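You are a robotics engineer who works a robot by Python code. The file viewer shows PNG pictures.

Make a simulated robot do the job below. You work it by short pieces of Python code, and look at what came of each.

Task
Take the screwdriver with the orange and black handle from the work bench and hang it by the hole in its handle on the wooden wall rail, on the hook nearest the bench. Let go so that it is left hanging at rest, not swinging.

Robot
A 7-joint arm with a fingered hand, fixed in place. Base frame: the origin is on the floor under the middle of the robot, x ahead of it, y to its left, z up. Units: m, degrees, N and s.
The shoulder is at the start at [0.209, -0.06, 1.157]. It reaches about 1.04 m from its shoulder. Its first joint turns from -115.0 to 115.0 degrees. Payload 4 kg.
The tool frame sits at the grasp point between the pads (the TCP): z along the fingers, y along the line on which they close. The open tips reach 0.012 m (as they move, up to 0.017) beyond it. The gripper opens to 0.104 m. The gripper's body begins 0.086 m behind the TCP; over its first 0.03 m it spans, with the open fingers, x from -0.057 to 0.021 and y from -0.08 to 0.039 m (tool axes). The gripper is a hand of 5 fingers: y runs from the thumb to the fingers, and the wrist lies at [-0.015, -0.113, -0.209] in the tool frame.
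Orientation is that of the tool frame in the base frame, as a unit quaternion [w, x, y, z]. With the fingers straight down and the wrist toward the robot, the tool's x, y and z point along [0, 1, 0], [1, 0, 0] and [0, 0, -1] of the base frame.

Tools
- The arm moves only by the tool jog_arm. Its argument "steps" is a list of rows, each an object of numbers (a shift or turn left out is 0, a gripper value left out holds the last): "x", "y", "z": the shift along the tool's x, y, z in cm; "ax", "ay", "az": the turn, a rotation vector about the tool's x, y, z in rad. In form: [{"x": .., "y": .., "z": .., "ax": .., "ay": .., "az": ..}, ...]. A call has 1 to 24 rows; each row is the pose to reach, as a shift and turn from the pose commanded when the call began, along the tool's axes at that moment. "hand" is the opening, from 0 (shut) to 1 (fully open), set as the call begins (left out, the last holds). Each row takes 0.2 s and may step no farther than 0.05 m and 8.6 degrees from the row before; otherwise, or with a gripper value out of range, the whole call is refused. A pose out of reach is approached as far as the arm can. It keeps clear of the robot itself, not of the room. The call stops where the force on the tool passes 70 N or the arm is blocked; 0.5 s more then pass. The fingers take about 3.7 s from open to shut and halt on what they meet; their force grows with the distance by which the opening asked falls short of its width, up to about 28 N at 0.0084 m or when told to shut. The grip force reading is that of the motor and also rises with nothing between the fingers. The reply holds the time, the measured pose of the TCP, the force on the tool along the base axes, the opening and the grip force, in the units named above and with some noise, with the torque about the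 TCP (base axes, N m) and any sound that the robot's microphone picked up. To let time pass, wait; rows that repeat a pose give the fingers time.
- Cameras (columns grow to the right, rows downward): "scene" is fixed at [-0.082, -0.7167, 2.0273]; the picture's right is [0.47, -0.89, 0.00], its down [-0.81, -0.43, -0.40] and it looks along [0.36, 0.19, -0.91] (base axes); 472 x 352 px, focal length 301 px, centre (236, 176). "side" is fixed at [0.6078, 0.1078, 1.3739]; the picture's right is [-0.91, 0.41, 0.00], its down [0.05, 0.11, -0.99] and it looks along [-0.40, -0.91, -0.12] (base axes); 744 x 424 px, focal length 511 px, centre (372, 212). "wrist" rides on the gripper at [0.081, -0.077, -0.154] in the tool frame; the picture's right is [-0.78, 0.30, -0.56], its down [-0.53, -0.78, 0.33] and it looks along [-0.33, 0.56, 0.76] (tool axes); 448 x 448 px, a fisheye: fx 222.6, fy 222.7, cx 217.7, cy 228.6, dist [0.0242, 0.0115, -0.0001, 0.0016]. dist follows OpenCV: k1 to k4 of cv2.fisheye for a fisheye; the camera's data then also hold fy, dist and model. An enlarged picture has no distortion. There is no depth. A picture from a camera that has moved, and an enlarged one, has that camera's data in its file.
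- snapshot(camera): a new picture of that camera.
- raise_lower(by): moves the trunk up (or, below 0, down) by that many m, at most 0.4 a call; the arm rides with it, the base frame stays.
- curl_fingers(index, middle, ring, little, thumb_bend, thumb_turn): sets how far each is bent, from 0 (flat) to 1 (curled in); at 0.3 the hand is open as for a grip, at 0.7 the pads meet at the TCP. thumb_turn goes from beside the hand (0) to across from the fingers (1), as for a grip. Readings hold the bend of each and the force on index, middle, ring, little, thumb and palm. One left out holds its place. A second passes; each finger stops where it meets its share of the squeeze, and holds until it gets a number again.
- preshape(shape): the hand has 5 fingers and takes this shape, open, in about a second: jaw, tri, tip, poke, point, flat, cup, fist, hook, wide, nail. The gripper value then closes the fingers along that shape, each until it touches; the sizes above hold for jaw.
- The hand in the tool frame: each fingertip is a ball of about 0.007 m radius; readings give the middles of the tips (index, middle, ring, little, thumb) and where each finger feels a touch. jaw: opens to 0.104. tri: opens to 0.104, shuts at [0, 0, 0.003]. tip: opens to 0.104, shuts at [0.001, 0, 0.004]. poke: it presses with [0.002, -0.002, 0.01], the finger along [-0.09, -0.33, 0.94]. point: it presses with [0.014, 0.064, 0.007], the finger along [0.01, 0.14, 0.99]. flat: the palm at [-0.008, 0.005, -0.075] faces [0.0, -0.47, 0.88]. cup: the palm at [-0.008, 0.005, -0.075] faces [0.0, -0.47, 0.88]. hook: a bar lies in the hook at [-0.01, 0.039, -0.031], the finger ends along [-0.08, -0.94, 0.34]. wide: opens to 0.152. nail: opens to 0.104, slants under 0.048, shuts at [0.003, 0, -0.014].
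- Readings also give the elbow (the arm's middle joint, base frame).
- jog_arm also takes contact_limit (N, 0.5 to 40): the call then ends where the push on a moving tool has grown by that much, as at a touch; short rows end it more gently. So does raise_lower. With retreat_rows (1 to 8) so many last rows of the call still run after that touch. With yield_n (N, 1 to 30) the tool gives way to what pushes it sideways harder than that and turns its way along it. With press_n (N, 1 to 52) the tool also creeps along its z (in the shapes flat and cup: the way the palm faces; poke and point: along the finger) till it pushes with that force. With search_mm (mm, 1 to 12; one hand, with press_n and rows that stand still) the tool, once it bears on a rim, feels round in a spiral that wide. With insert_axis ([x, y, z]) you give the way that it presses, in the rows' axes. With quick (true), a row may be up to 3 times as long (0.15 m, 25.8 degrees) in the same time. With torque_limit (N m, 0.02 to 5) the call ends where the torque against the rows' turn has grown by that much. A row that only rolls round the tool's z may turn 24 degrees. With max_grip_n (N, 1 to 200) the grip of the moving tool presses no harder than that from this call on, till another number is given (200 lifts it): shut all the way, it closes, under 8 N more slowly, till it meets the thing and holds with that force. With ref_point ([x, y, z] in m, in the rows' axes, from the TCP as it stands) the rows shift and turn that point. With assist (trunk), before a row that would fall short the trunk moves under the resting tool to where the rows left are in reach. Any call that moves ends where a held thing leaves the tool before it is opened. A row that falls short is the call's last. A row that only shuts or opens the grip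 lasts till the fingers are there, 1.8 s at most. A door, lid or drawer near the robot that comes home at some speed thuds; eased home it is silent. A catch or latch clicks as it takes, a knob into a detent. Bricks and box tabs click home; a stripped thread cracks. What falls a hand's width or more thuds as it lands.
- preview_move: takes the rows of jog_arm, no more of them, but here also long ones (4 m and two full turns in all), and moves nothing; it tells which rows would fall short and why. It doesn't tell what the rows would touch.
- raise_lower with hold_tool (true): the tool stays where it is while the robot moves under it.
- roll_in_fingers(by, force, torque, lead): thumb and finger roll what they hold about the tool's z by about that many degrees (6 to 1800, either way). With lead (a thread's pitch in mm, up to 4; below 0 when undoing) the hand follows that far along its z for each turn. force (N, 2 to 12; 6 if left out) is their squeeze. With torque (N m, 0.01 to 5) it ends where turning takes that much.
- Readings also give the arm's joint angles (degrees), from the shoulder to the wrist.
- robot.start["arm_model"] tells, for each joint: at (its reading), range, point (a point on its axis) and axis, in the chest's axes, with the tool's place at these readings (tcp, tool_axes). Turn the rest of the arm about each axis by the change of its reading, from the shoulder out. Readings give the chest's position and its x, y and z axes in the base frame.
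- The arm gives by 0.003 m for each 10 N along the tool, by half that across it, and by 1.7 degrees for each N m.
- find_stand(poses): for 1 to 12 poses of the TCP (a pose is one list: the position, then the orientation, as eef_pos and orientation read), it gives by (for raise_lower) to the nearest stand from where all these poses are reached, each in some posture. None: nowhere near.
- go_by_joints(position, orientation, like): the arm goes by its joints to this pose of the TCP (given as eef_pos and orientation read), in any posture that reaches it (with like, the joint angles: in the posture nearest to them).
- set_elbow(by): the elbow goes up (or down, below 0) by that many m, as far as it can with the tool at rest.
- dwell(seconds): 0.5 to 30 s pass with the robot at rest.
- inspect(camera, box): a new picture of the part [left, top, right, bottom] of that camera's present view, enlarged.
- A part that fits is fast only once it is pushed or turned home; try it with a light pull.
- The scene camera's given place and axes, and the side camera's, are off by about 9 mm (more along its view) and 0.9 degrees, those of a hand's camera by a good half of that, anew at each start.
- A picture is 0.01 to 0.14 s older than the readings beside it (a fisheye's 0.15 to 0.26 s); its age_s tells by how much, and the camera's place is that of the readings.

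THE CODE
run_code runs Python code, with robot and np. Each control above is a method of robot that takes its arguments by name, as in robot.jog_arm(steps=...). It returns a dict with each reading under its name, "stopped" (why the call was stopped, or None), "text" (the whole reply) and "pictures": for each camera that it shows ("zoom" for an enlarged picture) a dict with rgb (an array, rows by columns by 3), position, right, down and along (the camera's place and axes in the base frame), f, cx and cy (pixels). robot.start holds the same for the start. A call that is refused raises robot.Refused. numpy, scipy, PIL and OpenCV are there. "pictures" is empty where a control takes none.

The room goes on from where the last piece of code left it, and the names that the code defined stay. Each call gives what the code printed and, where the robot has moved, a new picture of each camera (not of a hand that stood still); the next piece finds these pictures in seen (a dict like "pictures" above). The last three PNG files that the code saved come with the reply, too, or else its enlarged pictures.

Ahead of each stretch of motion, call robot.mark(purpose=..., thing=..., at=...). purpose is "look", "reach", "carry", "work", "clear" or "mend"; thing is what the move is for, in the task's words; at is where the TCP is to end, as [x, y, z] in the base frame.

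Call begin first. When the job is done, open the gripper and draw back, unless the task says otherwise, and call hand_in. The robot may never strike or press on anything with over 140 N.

Request:
begin()

```text
The code runs in /workdir/runs/start0.
clock: 0.0
eef_pos: [0.1035, -0.4415, 1.3846]
orientation: [-0.001, 0.707, 0.707, 0.0]
contact_force: [-0.1, -0.4, -0.3]
ft_torque: [0.02, 0.0, 0.04]
width: 0.104
grasp_force: 0.1
shape: jaw
bend: [0.3, 0.3, 0.3, 0.3, 0.3, 0.97]
finger forces: [0.1, 0.0, 0.0, 0.0, 0.0, 0.1]
fingertips: [[0.0055, 0.0577, 0.003], [-0.0112, 0.059, 0.0036], [-0.0276, 0.0589, -0.0005], [-0.0426, 0.0573, -0.0185], [-0.0002, -0.0578, 0.0023]]
joint angles: [80.2, 6.3, -43.2, 88.5, 35.9, 106.7, -119.6]
elbow: [0.1949, -0.1387, 1.5764]
trunk travel left (down, up): [-0.692, 0.218]
chest position: [0.2095, -0.001, 1.1565]
chest axes: [[1.0, 0.0, -0.0004], [0.0, 1.0, 0.0007], [0.0004, -0.0007, 1.0]]
at 0 s; pictures: scene, wrist, side
```

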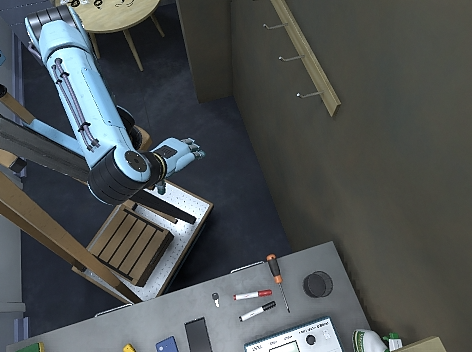

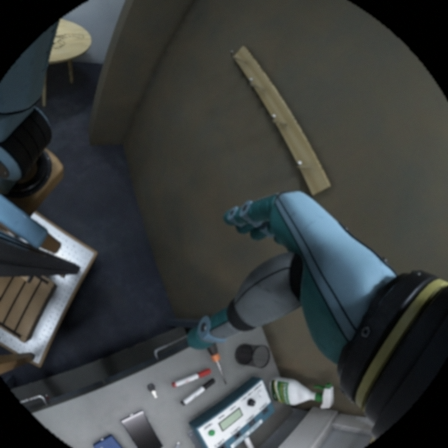

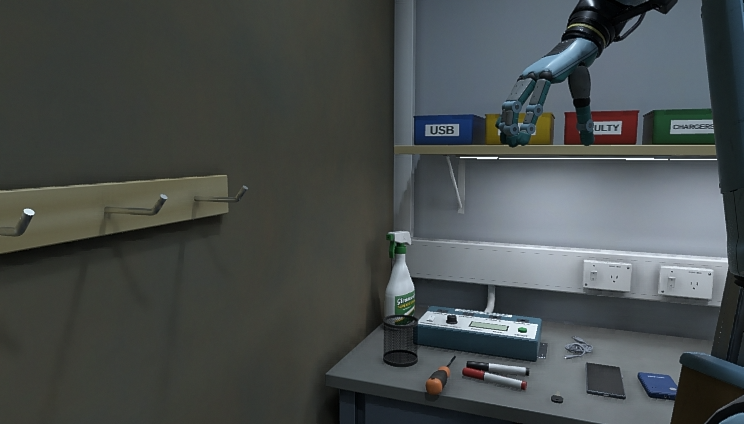

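```python
import json, cv2
from PIL import Image
s=robot.start
print(s.keys())
print(s['arm_model'])
for k,p in s['pictures'].items():
    print(k,{a:(b if a!='rgb' else b.shape) for a,b in p.items()})
z1=robot.inspect(camera='scene',box=[250,245,310,320])
z2=robot.inspect(camera='side',box=[400,345,490,410])
z3=robot.inspect(camera='side',box=[180,165,270,225])
for z in (z1,z2,z3):
    print({a:(b if a!='rgb' else b.shape) for a,b in z['pictures']['zoom'].items()})
```

```text
dict_keys(['stopped', 'text', 'clock', 'eef_pos', 'orientation', 'contact_force', 'ft_torque', 'width', 'grasp_force', 'shape', 'bend', 'finger forces', 'fingertips', 'joint angles', 'elbow', 'trunk travel left (down, up)', 'chest position', 'chest axes', 'pictures', 'arm_model'])
{'at': [80.22, 6.3, -43.18, 88.53, 35.9, 106.68, -119.59], 'range': [[-112.0, 112.0], [-18.0, 155.0], [-147.0, 147.0], [2.0, 147.0], [-164.0, 164.0], [-115.0, 115.0], [-172.0, 172.0]], 'point': [[-0.0004, -0.0592, -0.0995], [-0.0004, -0.0592, 0.0005], [0.0019, -0.0728, 0.1269], [-0.0147, -0.1379, 0.4188], [-0.0797, -0.2416, 0.4521], [-0.2204, -0.4546, 0.4383], [-0.1783, -0.4547, 0.3824]], 'axis': [[0.0004, -0.0007, -1.0], [0.9855, 0.1699, 0.0002], [0.0183, -0.1073, 0.9941], [0.8342, -0.5464, -0.0743], [-0.5505, -0.8331, -0.0541], [0.6947, -0.493, 0.5237], [0.6015, -0.001, -0.7989]], 'slides': [False, False, False, False, False, False, False], 'tcp': [-0.107, -0.4399, 0.229], 'tool_axes': [[-0.0001, 1.0, -0.0014], [1.0, 0.0001, -0.0004], [-0.0004, -0.0014, -1.0]]}
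scene {'position': array([-0.082 , -0.7167,  2.0273]), 'right': array([ 0.4656, -0.885 ,  0.    ]), 'down': array([-0.8093, -0.4257, -0.4048]), 'along': array([ 0.3582,  0.1885, -0.9144]), 'f': 301.0, 'cx': 236.0, 'cy': 176.0, 'age_s': 0.02, 'rgb': (352, 472, 3)}
wrist {'position': array([ 0.0271, -0.3614,  1.5384]), 'right': array([ 0.2962, -0.7763,  0.5565]), 'down': array([-0.7769, -0.5347, -0.3325]), 'along': array([ 0.5556, -0.334 , -0.7615]), 'f': 222.6, 'cx': 217.7, 'cy': 228.6, 'fy': 222.7, 'dist': array([ 0.0242,  0.0115, -0.0001,  0.0016]), 'model': 'fisheye', 'age_s': 0.212, 'rgb': (448, 448, 3)}
side {'position': array([0.6078, 0.1078, 1.3739]), 'right': array([-0.914 ,  0.4057,  0.    ]), 'down': array([ 0.0489,  0.1101, -0.9927]), 'along': array([-0.4027, -0.9074, -0.1205]), 'f': 511.3, 'cx': 372.0, 'cy': 212.0, 'age_s': 0.021, 'rgb': (424, 744, 3)}
{'position': array([-0.082 , -0.7167,  2.0273]), 'right': array([ 0.4656, -0.885 ,  0.    ]), 'down': array([-0.8093, -0.4257, -0.4048]), 'along': array([ 0.3582,  0.1885, -0.9144]), 'f': 1412.6, 'cx': 29.5, 'cy': -323.8, 'age_s': 0.02, 'rgb': (352, 472, 3)}
{'position': array([0.6078, 0.1078, 1.3739]), 'right': array([-0.914 ,  0.4057,  0.    ]), 'down': array([ 0.0489,  0.1101, -0.9927]), 'along': array([-0.4027, -0.9074, -0.1205]), 'f': 3335.0, 'cx': -104.2, 'cy': -867.6, 'age_s': 0.021, 'rgb': (424, 744, 3)}
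{'position': array([0.6078, 0.1078, 1.3739]), 'right': array([-0.914 ,  0.4057,  0.    ]), 'down': array([ 0.0489,  0.1101, -0.9927]), 'along': array([-0.4027, -0.9074, -0.1205]), 'f': 3613.0, 'cx': 1410.8, 'cy': 332.1, 'age_s': 0.021, 'rgb': (424, 744, 3)}
at 0 s; pictures: 002_zoom.png, 003_zoom.png, 004_zoom.png
```

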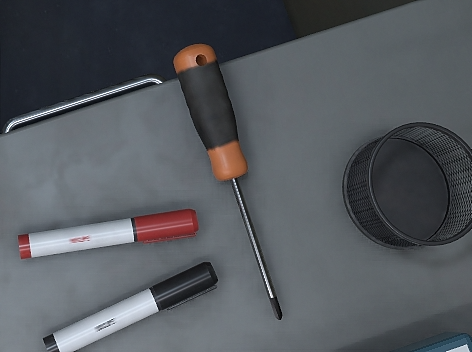

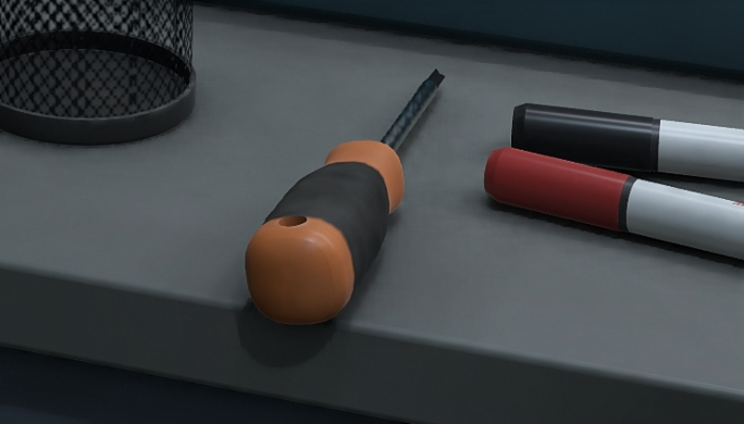

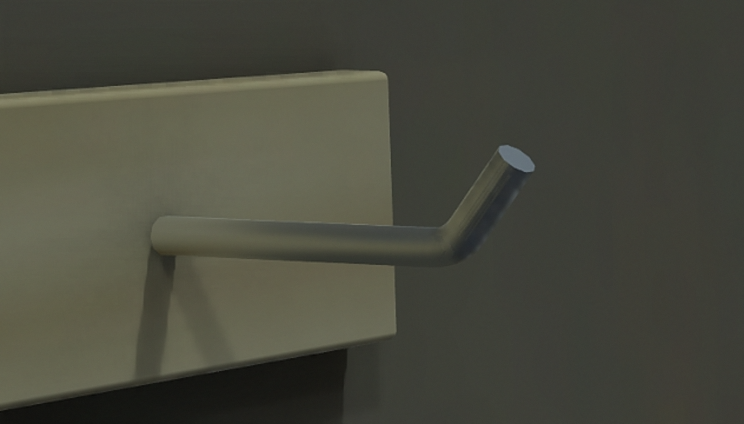

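```python
def save(p,name,sc=2,pts=None):
    im=cv2.resize(p['rgb'],None,fx=sc,fy=sc,interpolation=cv2.INTER_CUBIC)
    if pts is not None:
        for q in pts:
            cv2.drawMarker(im,(int(round((q[0]+.5)*sc-.5)),int(round((q[1]+.5)*sc-.5))),(255,0,255),cv2.MARKER_CROSS,9,1)
    Image.fromarray(im).save(name)
def zoom(cam,box): return robot.inspect(camera=cam,box=box)['pictures']['zoom']
def info(p): return {a:(b if a!='rgb' else b.shape) for a,b in p.items()}
Z={}
Z['sc_sd']=z1['pictures']['zoom'];Z['si_sd']=z2['pictures']['zoom'];Z['si_hk']=z3['pictures']['zoom']
Z['sc_hk']=zoom('scene',[285,75,350,120])
Z['w0_hk']=zoom('wrist',[275,135,345,205])
Z['w0_sd']=zoom('wrist',[185,325,255,395])
for k in ['sc_hk','w0_hk','w0_sd']:
    save(Z[k],k+'.png'); print(k,info(Z[k]))
```

```text
sc_hk {'position': array([-0.082 , -0.7167,  2.0273]), 'right': array([ 0.4656, -0.885 ,  0.    ]), 'down': array([-0.8093, -0.4257, -0.4048]), 'along': array([ 0.3582,  0.1885, -0.9144]), 'f': 2185.5, 'cx': -355.8, 'cy': 746.0, 'age_s': 0.02, 'rgb': (352, 472, 3)}
w0_hk {'position': array([ 0.0271, -0.3614,  1.5384]), 'right': array([ 0.2962, -0.7763,  0.5565]), 'down': array([-0.7769, -0.5347, -0.3325]), 'along': array([ 0.5556, -0.334 , -0.7615]), 'f': 1081.5, 'cx': -285.2, 'cy': 551.8, 'age_s': 0.212, 'rgb': (448, 448, 3)}
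w0_sd {'position': array([ 0.0271, -0.3614,  1.5384]), 'right': array([ 0.2962, -0.7763,  0.5565]), 'down': array([-0.7769, -0.5347, -0.3325]), 'along': array([ 0.5556, -0.334 , -0.7615]), 'f': 986.1, 'cx': 211.3, 'cy': -453.2, 'age_s': 0.212, 'rgb': (448, 448, 3)}
at 0 s; pictures: sc_hk.png, w0_hk.png, w0_sd.png
```

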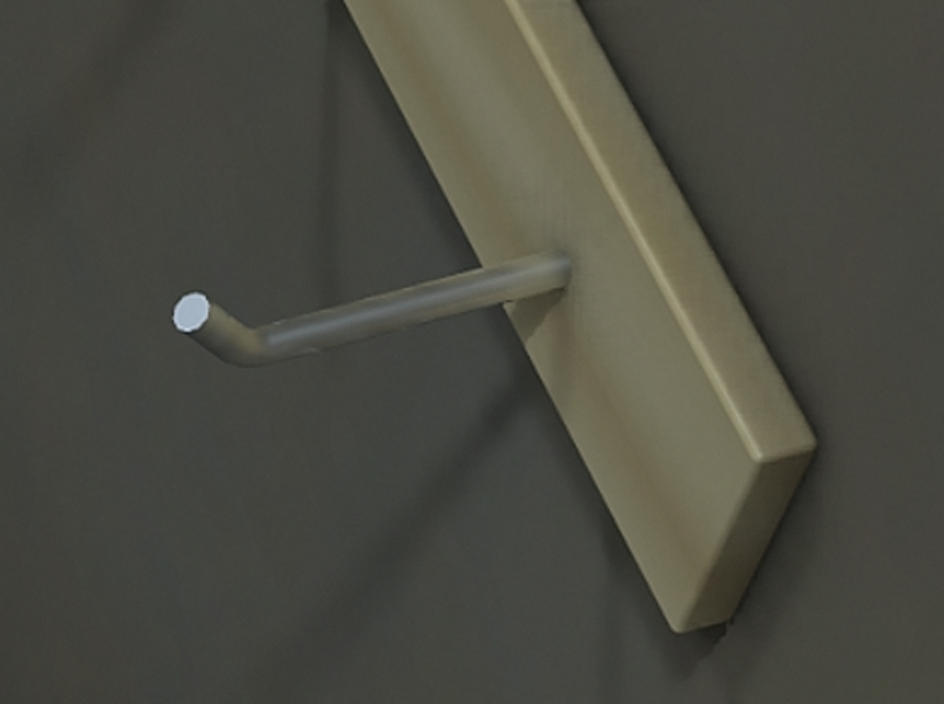

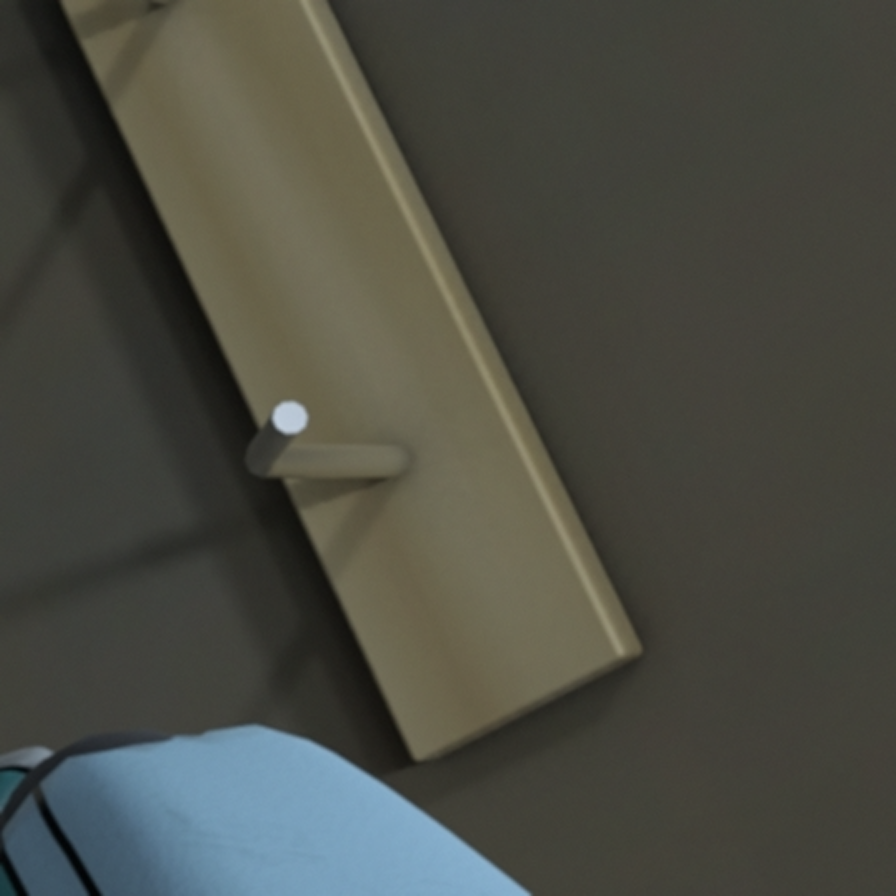

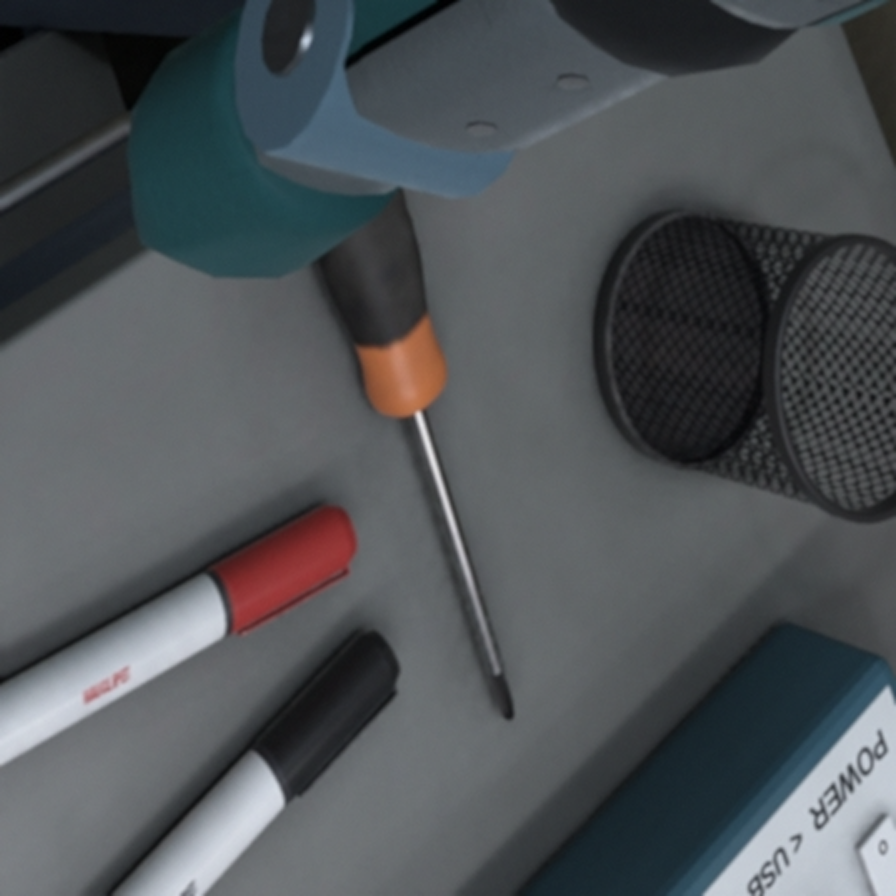

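```python
np.set_printoptions(precision=4,suppress=True,linewidth=160)
from scipy.spatial.transform import Rotation as Rot
def ray(p,u,v):
    if p.get('model')=='fisheye':
        K=np.array([[p['f'],0,p['cx']],[0,p['fy'],p['cy']],[0,0,1]])
        x,y=cv2.fisheye.undistortPoints(np.array([[[u,v]]],float),K,np.array(p['dist']))[0,0]
    else:
        x,y=(u-p['cx'])/p['f'],(v-p['cy'])/p['f']
    d=p['along']+x*p['right']+y*p['down']
    return np.array(p['position']),d/np.linalg.norm(d)
def proj(p,X):
    d=np.array(X)-p['position']; x,y,z=d@p['right'],d@p['down'],d@p['along']
    if p.get('model')=='fisheye':
        r=np.hypot(x,y);th=np.arctan2(r,z);k=p['dist'];td=th*(1+k[0]*th**2+k[1]*th**4+k[2]*th**6+k[3]*th**8)
        return np.array([p['cx']+p['f']*td*x/r,p['cy']+p['fy']*td*y/r])
    return np.array([p['cx']+p['f']*x/z,p['cy']+p['f']*y/z])
def tri(rs):
    A=np.zeros((3,3));b=np.zeros(3)
    for o,d in rs:
        M=np.eye(3)-np.outer(d,d);A+=M;b+=M@o
    X=np.linalg.solve(A,b)
    return X,np.array([np.linalg.norm(np.cross(X-o,d)) for o,d in rs])
obs={
'hooktip':[('sc_hk',191.5/2,312/2),('si_hk',516.5,159),('w0_hk',290/2,417.5/2)],
'hookbend':[('sc_hk',247/2,348/2),('si_hk',452,247),('w0_hk',263/2,459/2)],
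'hookbase':[('sc_hk',560/2,269/2),('si_hk',163,235),('w0_hk',396/2,461/2)],
'railtop':[('sc_hk',759/2,461/2),('si_hk',387,73),('w0_hk',624/2,657/2)],
'railbot':[('sc_hk',677/2,632/2),('si_hk',396,333),('w0_hk',417/2,761/2)],
'sdtip':[('sc_sd',280,319.5),('si_sd',440,73),('w0_sd',511/2,718/2)],
'sdneck':[('sc_sd',233,178),('si_sd',380,155),('w0_sd',414/2,410/2)],
'hole':[('sc_sd',201,59.5),('si_sd',292.5,220.5)],
'redcap':[('sc_sd',196,220),('si_sd',492,174),('w0_sd',347/2,530/2)],
}
for k,o in obs.items():
    print(k,*tri([ray(Z[c],u,v) for c,u,v in o]), tri([ray(Z[c],u,v) for c,u,v in o[:2]]))
Z['sc_hole']=zoom('scene',[255,248,295,288])
save(Z['sc_hole'],'a.png',3); print(info(Z['sc_hole']))
save(s['pictures']['scene'],'b.png',3)
save(s['pictures']['side'],'c.png',2)
```

```text
hooktip [ 0.4914 -0.6055  1.324 ] [0.013  0.0094 0.0073] (array([ 0.489 , -0.6112,  1.3285]), array([0.0101, 0.0101]))
hookbend [ 0.5025 -0.6165  1.3067] [0.013  0.0096 0.007 ] (array([ 0.5004, -0.6219,  1.3108]), array([0.0104, 0.0104]))
hookbase [ 0.5517 -0.6655  1.3066] [0.0123 0.0091 0.0076] (array([ 0.5494, -0.6711,  1.3107]), array([0.0095, 0.0095]))
railtop [ 0.4995 -0.7177  1.3361] [0.0125 0.0097 0.0074] (array([ 0.4968, -0.7227,  1.3406]), array([0.0099, 0.0099]))
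railbot [ 0.4999 -0.7179  1.2787] [0.0133 0.0103 0.0072] (array([ 0.4978, -0.7226,  1.2827]), array([0.0109, 0.0109]))
sdtip [-0.0205 -0.8726  0.898 ] [0.0165 0.0193 0.0029] (array([-0.0221, -0.8726,  0.897 ]), array([0.0179, 0.0179]))
sdneck [ 0.0492 -0.8008  0.9085] [0.0181 0.0186 0.0007] (array([ 0.0487, -0.8011,  0.9084]), array([0.0184, 0.0184]))
hole [ 0.1145 -0.7441  0.9222] [0.0169 0.0169] (array([ 0.1145, -0.7441,  0.9222]), array([0.0169, 0.0169]))
redcap [ 0.012  -0.7907  0.9001] [0.0162 0.0188 0.0028] (array([ 0.0111, -0.79  ,  0.8988]), array([0.0175, 0.0175]))
{'position': array([-0.082 , -0.7167,  2.0273]), 'right': array([ 0.4656, -0.885 ,  0.    ]), 'down': array([-0.8093, -0.4257, -0.4048]), 'along': array([ 0.3582,  0.1885, -0.9144]), 'f': 2648.6, 'cx': -107.2, 'cy': -633.6, 'age_s': 0.02, 'rgb': (352, 472, 3)}
at 0 s; pictures: a.png, b.png, c.png
```

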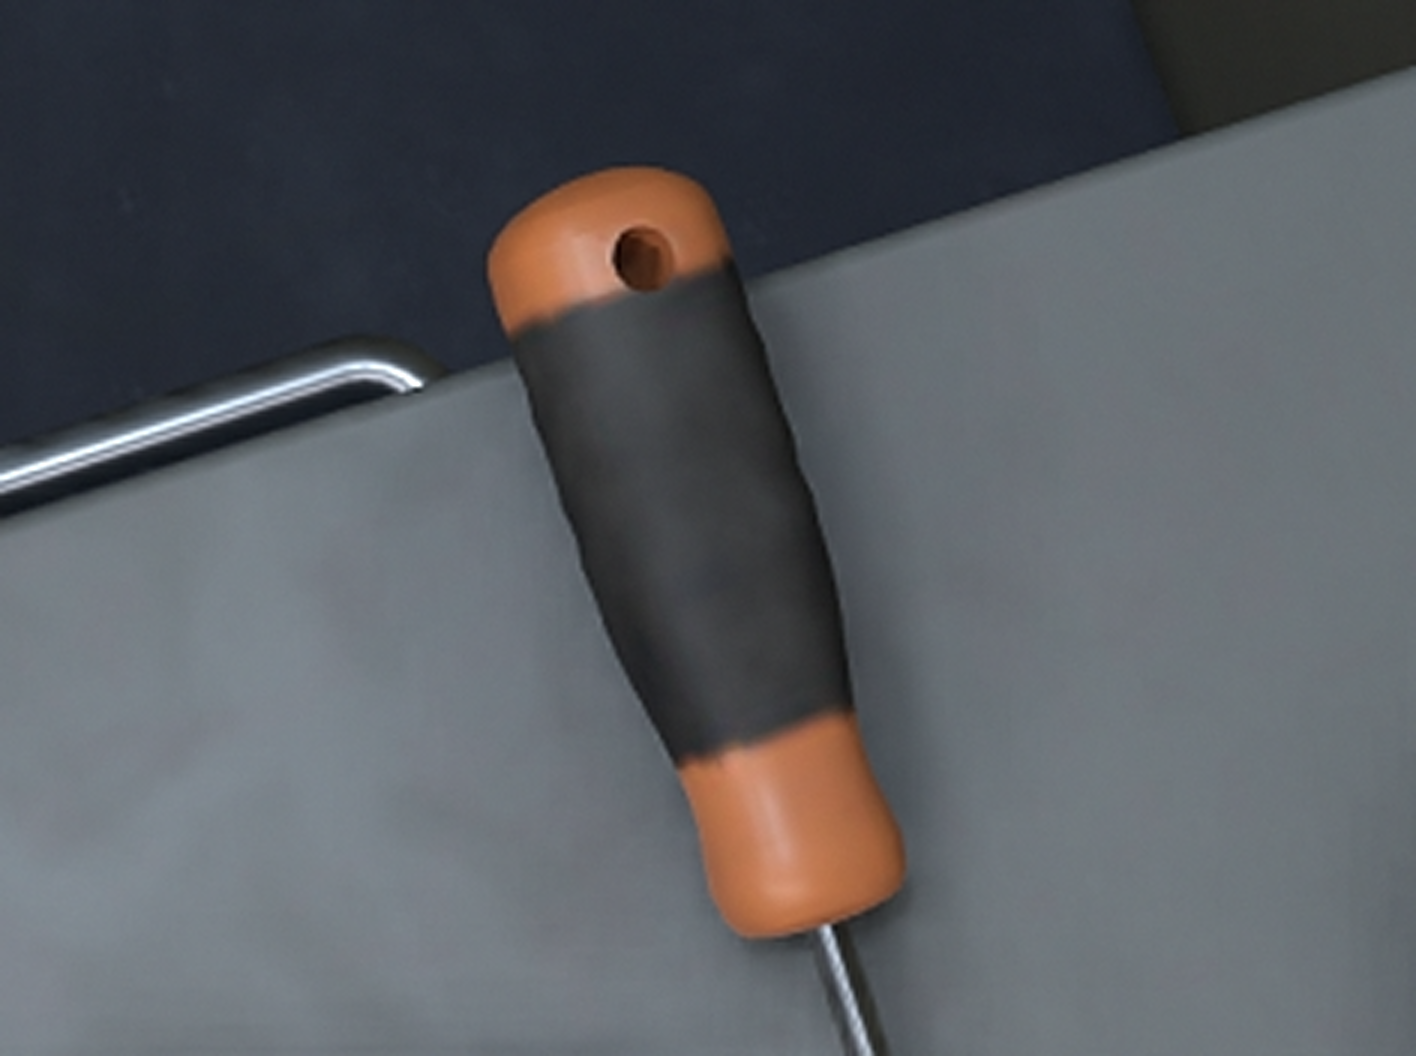

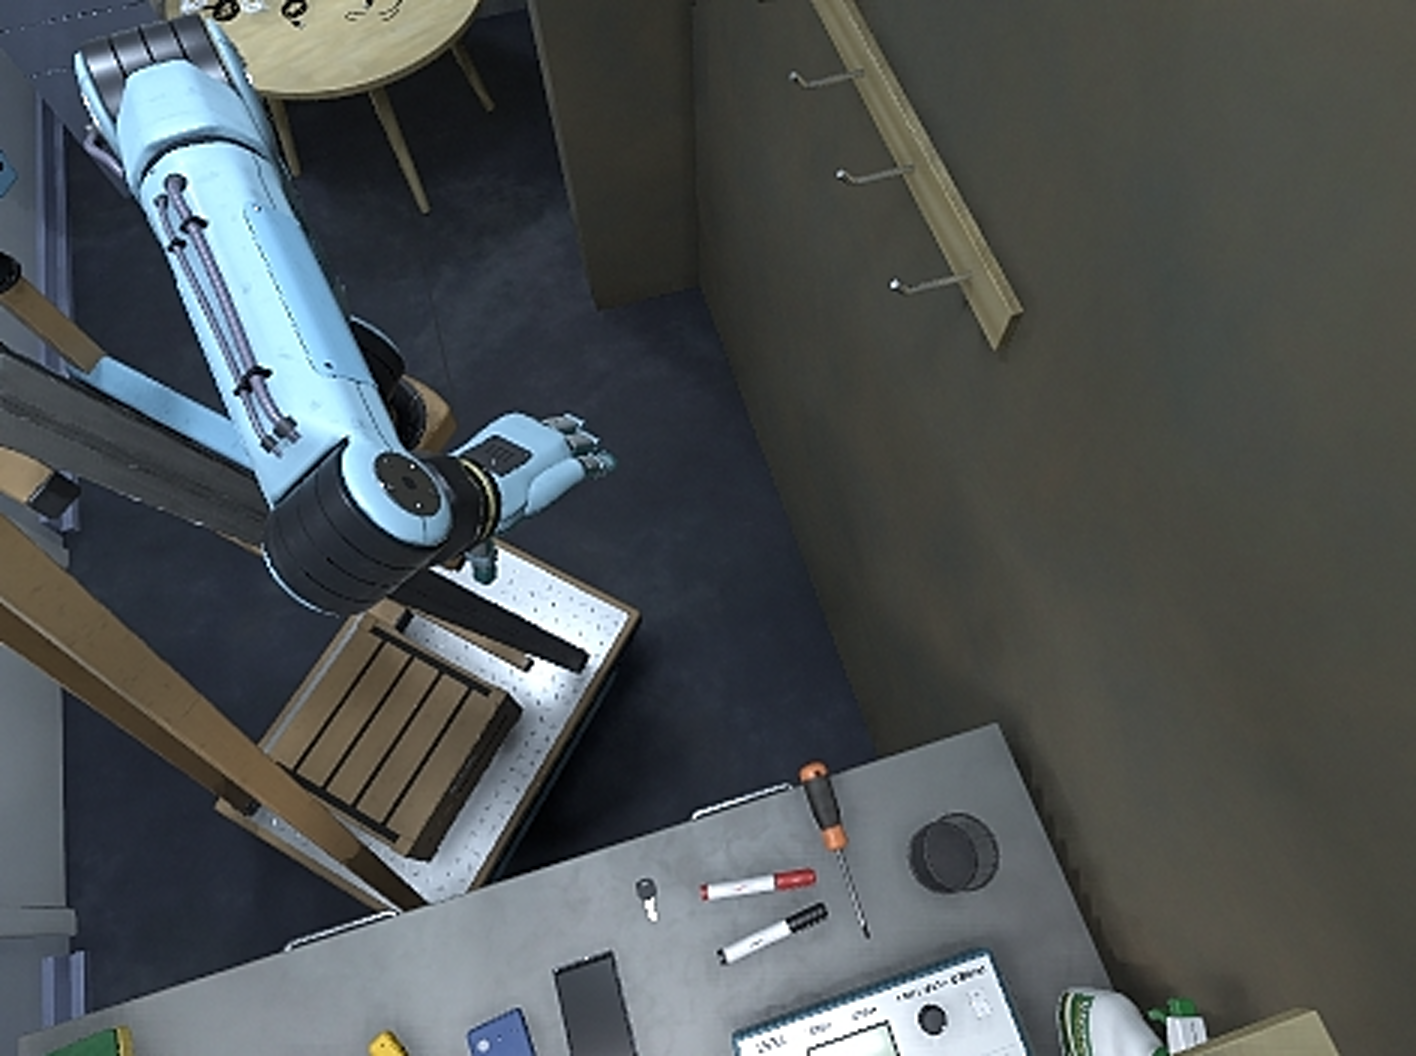

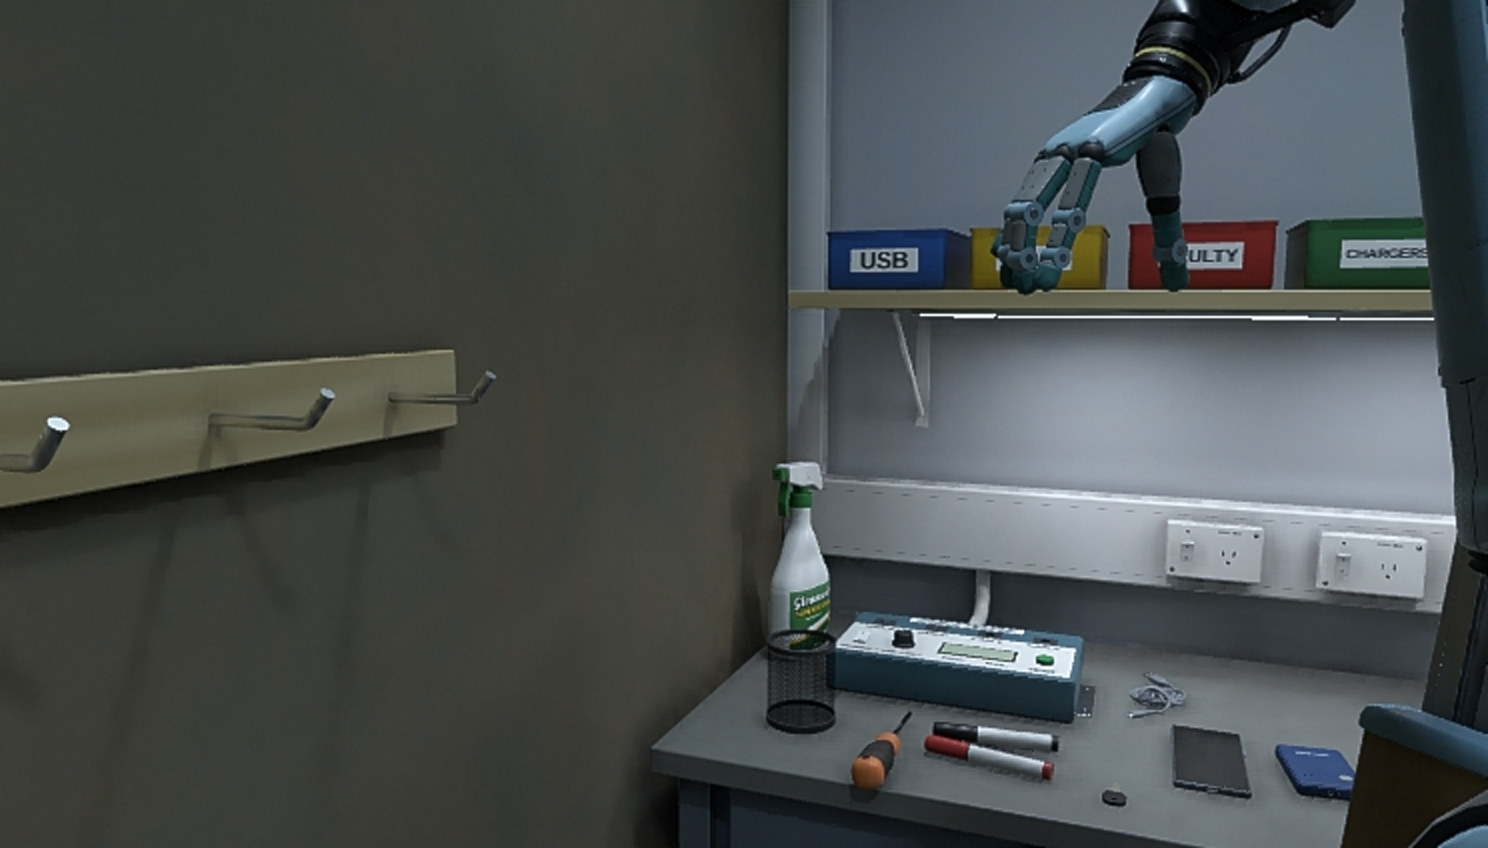

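```python
def zavg(cam,box,n=3):
    ps=[zoom(cam,box) for _ in range(n)]
    p=dict(ps[0]); p['rgb']=np.mean([q['rgb'].astype(float) for q in ps],0).round().astype(np.uint8)
    for k in ['position','right','down','along']: p[k]=np.mean([q[k] for q in ps],0)
    return p
Z['w0_rail2']=zoom('wrist',[220,40,310,130])
Z['sc_rail2']=zoom('scene',[245,5,325,70])
Z['si_rail2']=zoom('side',[0,160,190,260])
for k in ['w0_rail2','sc_rail2','si_rail2']:
    save(Z[k],k+'.png'); print(k,info(Z[k]))
```

```text
w0_rail2 {'position': array([ 0.0271, -0.3614,  1.5384]), 'right': array([ 0.2962, -0.7763,  0.5565]), 'down': array([-0.7769, -0.5347, -0.3325]), 'along': array([ 0.5556, -0.334 , -0.7615]), 'f': 640.7, 'cx': 36.9, 'cy': 749.7, 'age_s': 0.212, 'rgb': (448, 448, 3)}
sc_rail2 {'position': array([-0.082 , -0.7167,  2.0273]), 'right': array([ 0.4656, -0.885 ,  0.    ]), 'down': array([-0.8093, -0.4257, -0.4048]), 'along': array([ 0.3582,  0.1885, -0.9144]), 'f': 1629.9, 'cx': -29.4, 'cy': 926.0, 'age_s': 0.02, 'rgb': (352, 472, 3)}
si_rail2 {'position': array([0.6078, 0.1078, 1.3739]), 'right': array([-0.914 ,  0.4057,  0.    ]), 'down': array([ 0.0489,  0.1101, -0.9927]), 'along': array([-0.4027, -0.9074, -0.1205]), 'f': 2002.0, 'cx': 1456.7, 'cy': 219.8, 'age_s': 0.021, 'rgb': (424, 744, 3)}
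at 0 s; pictures: w0_rail2.png, sc_rail2.png, si_rail2.png
```

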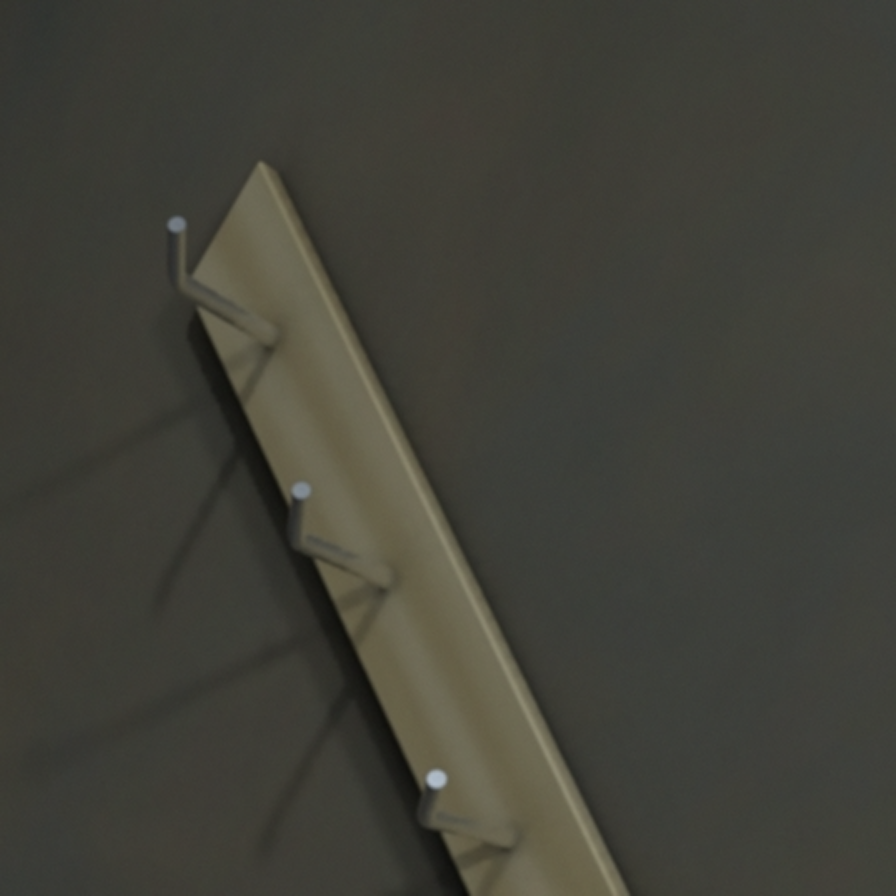

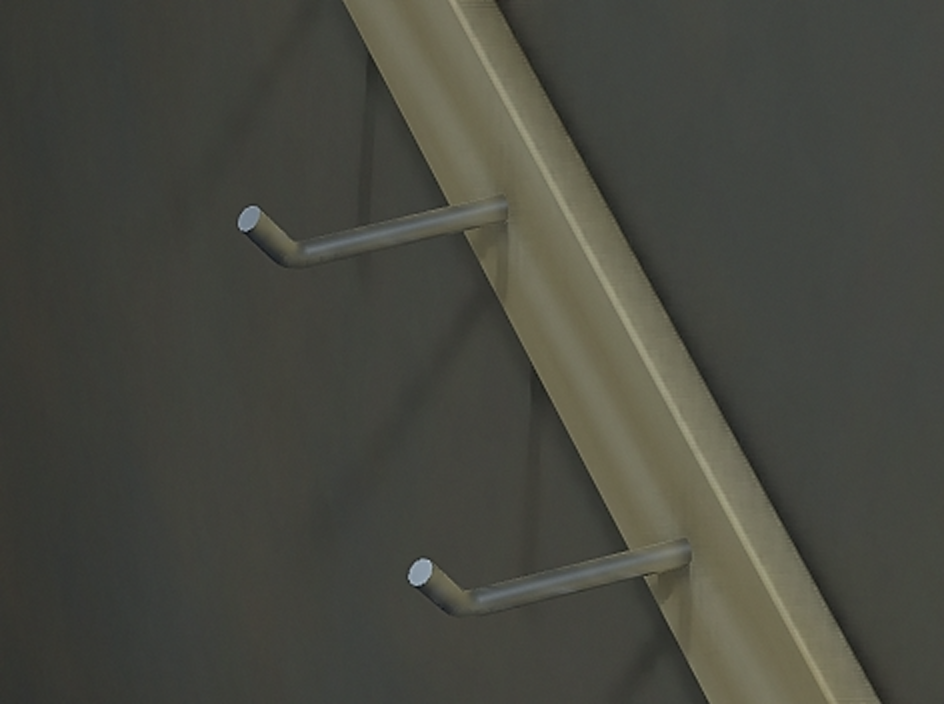

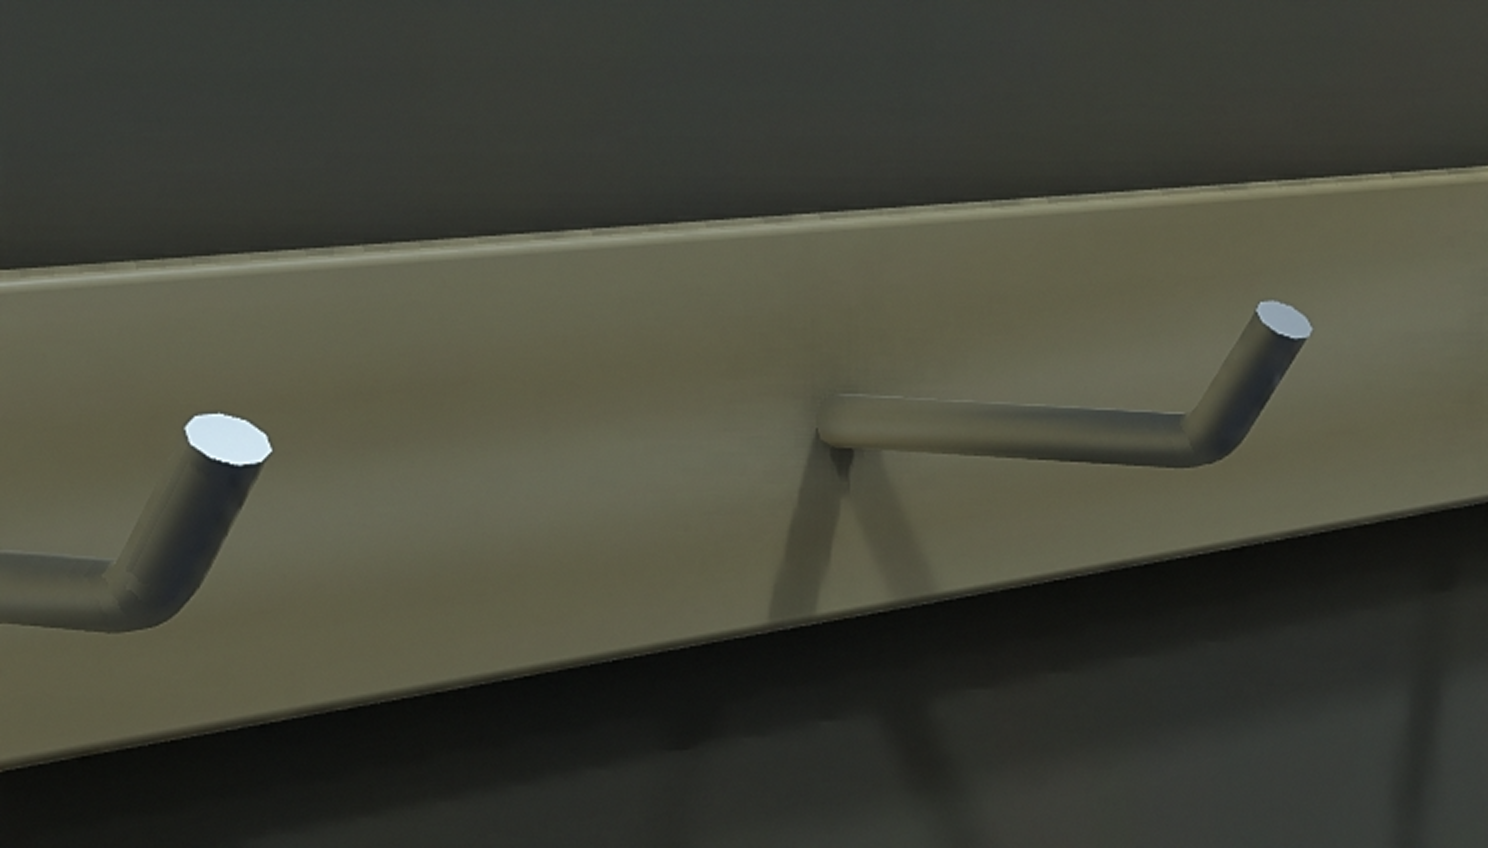

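```python
Z['w0_b']=zoom('wrist',[110,350,280,446])
Z['w0_b1']=zoom('wrist',[110,360,196,446])
Z['w0_b2']=zoom('wrist',[190,360,276,446])
Z['sc_b1']=zoom('scene',[150,272,256,351])
Z['sc_b2']=zoom('scene',[240,272,346,351])
Z['si_b1']=zoom('side',[510,330,675,423])
Z['si_b2']=zoom('side',[405,290,565,380])
for k in ['w0_b1','sc_b1','si_b1']:
    save(Z[k],k+'.png')
```

```text
at 0 s; pictures: w0_b1.png, sc_b1.png, si_b1.png
```

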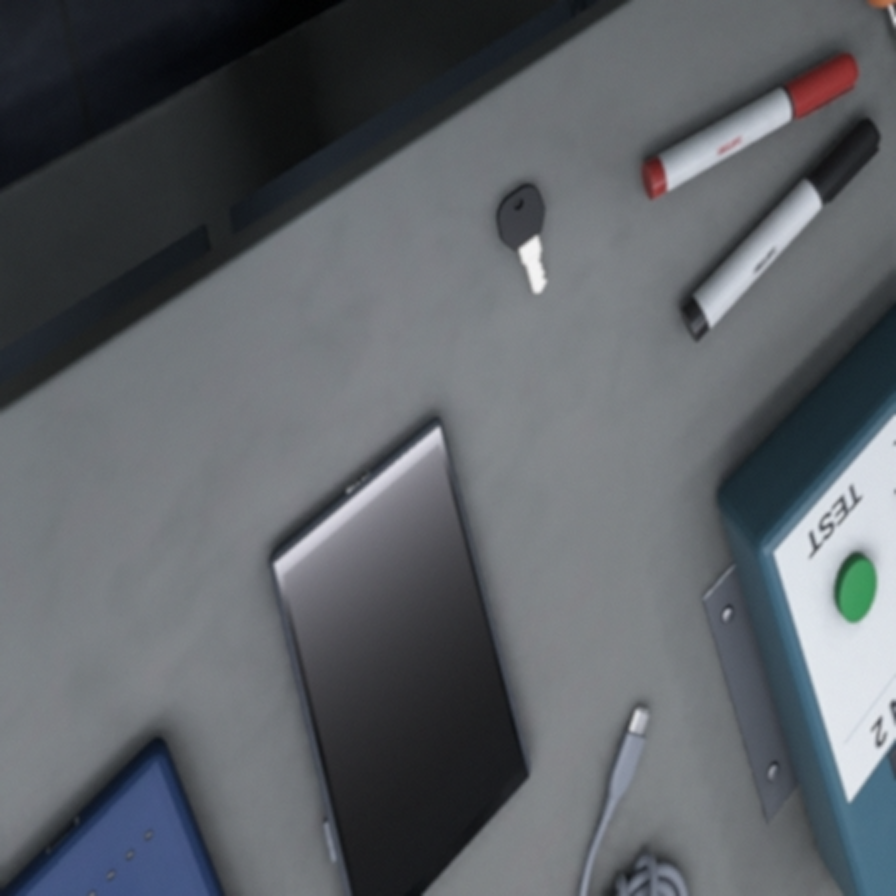

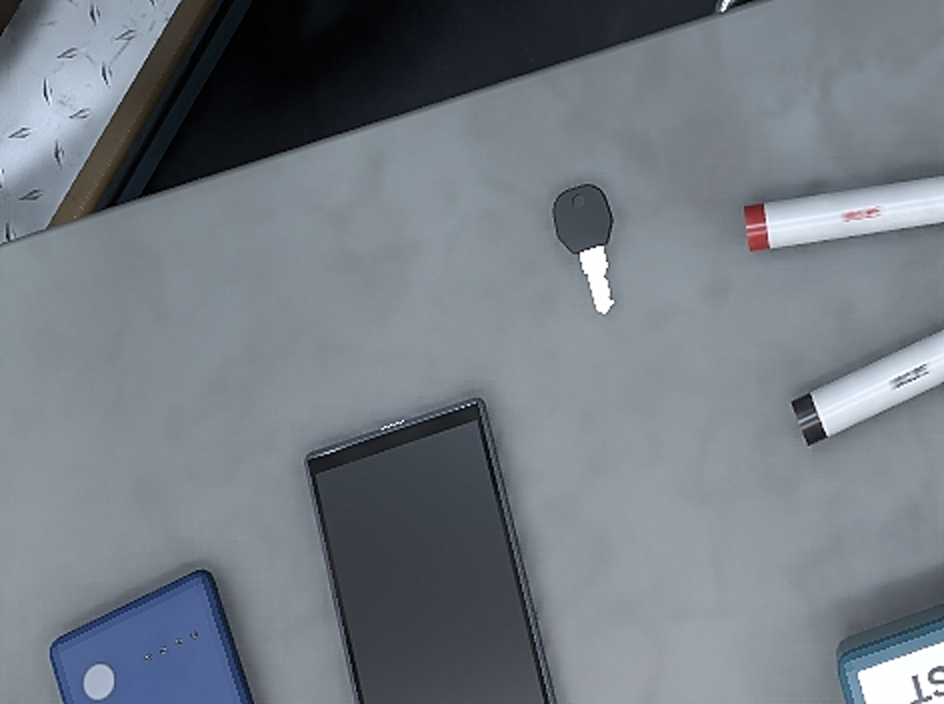

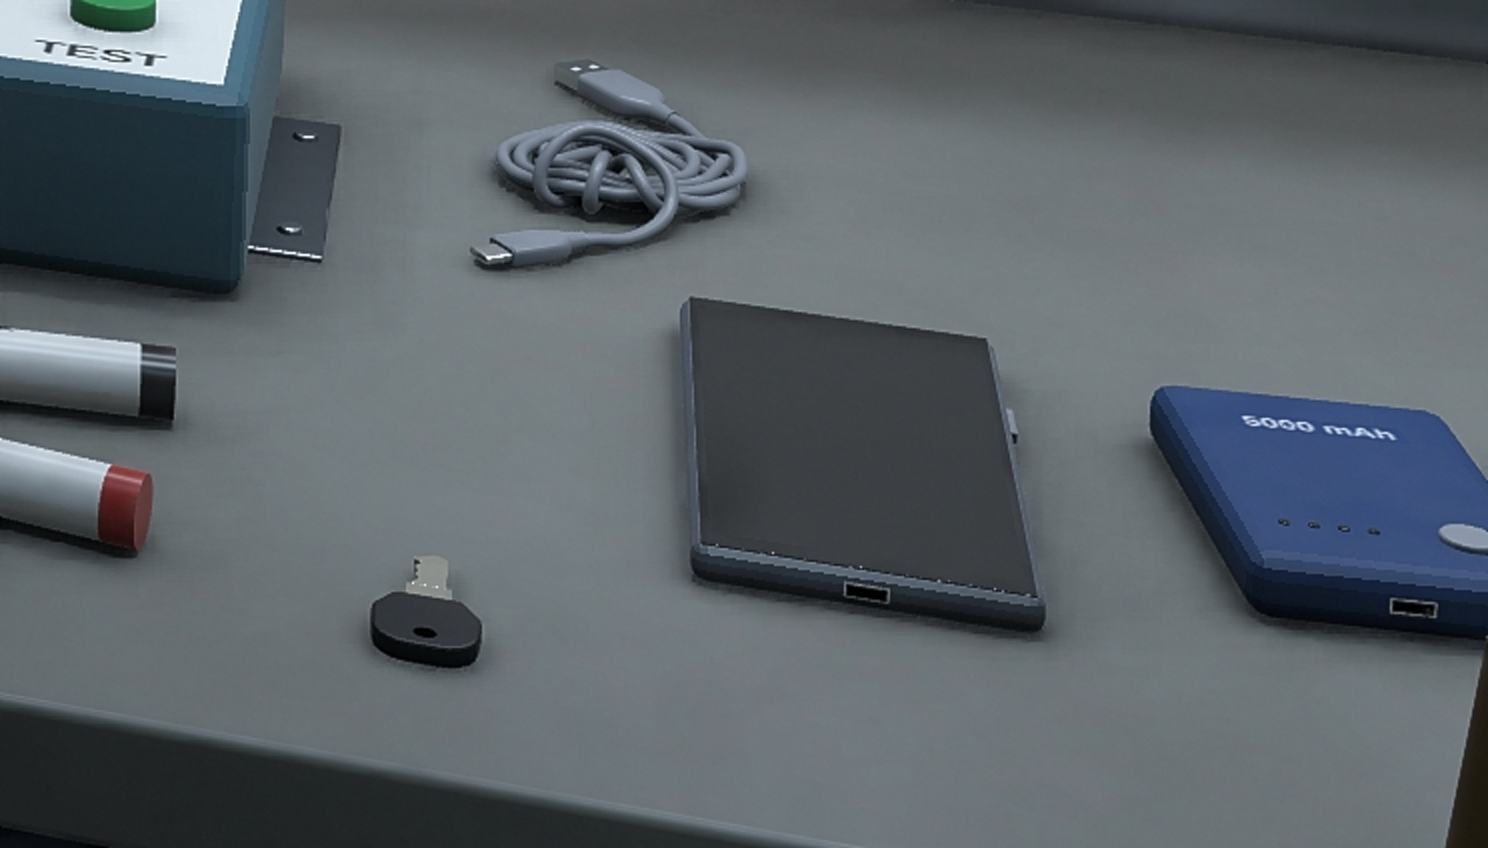

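```python
for k in ['w0_b2','sc_b2','si_b2']:
    save(Z[k],k+'.png')
```

```text
at 0 s; pictures: w0_b2.png, sc_b2.png, si_b2.png
```

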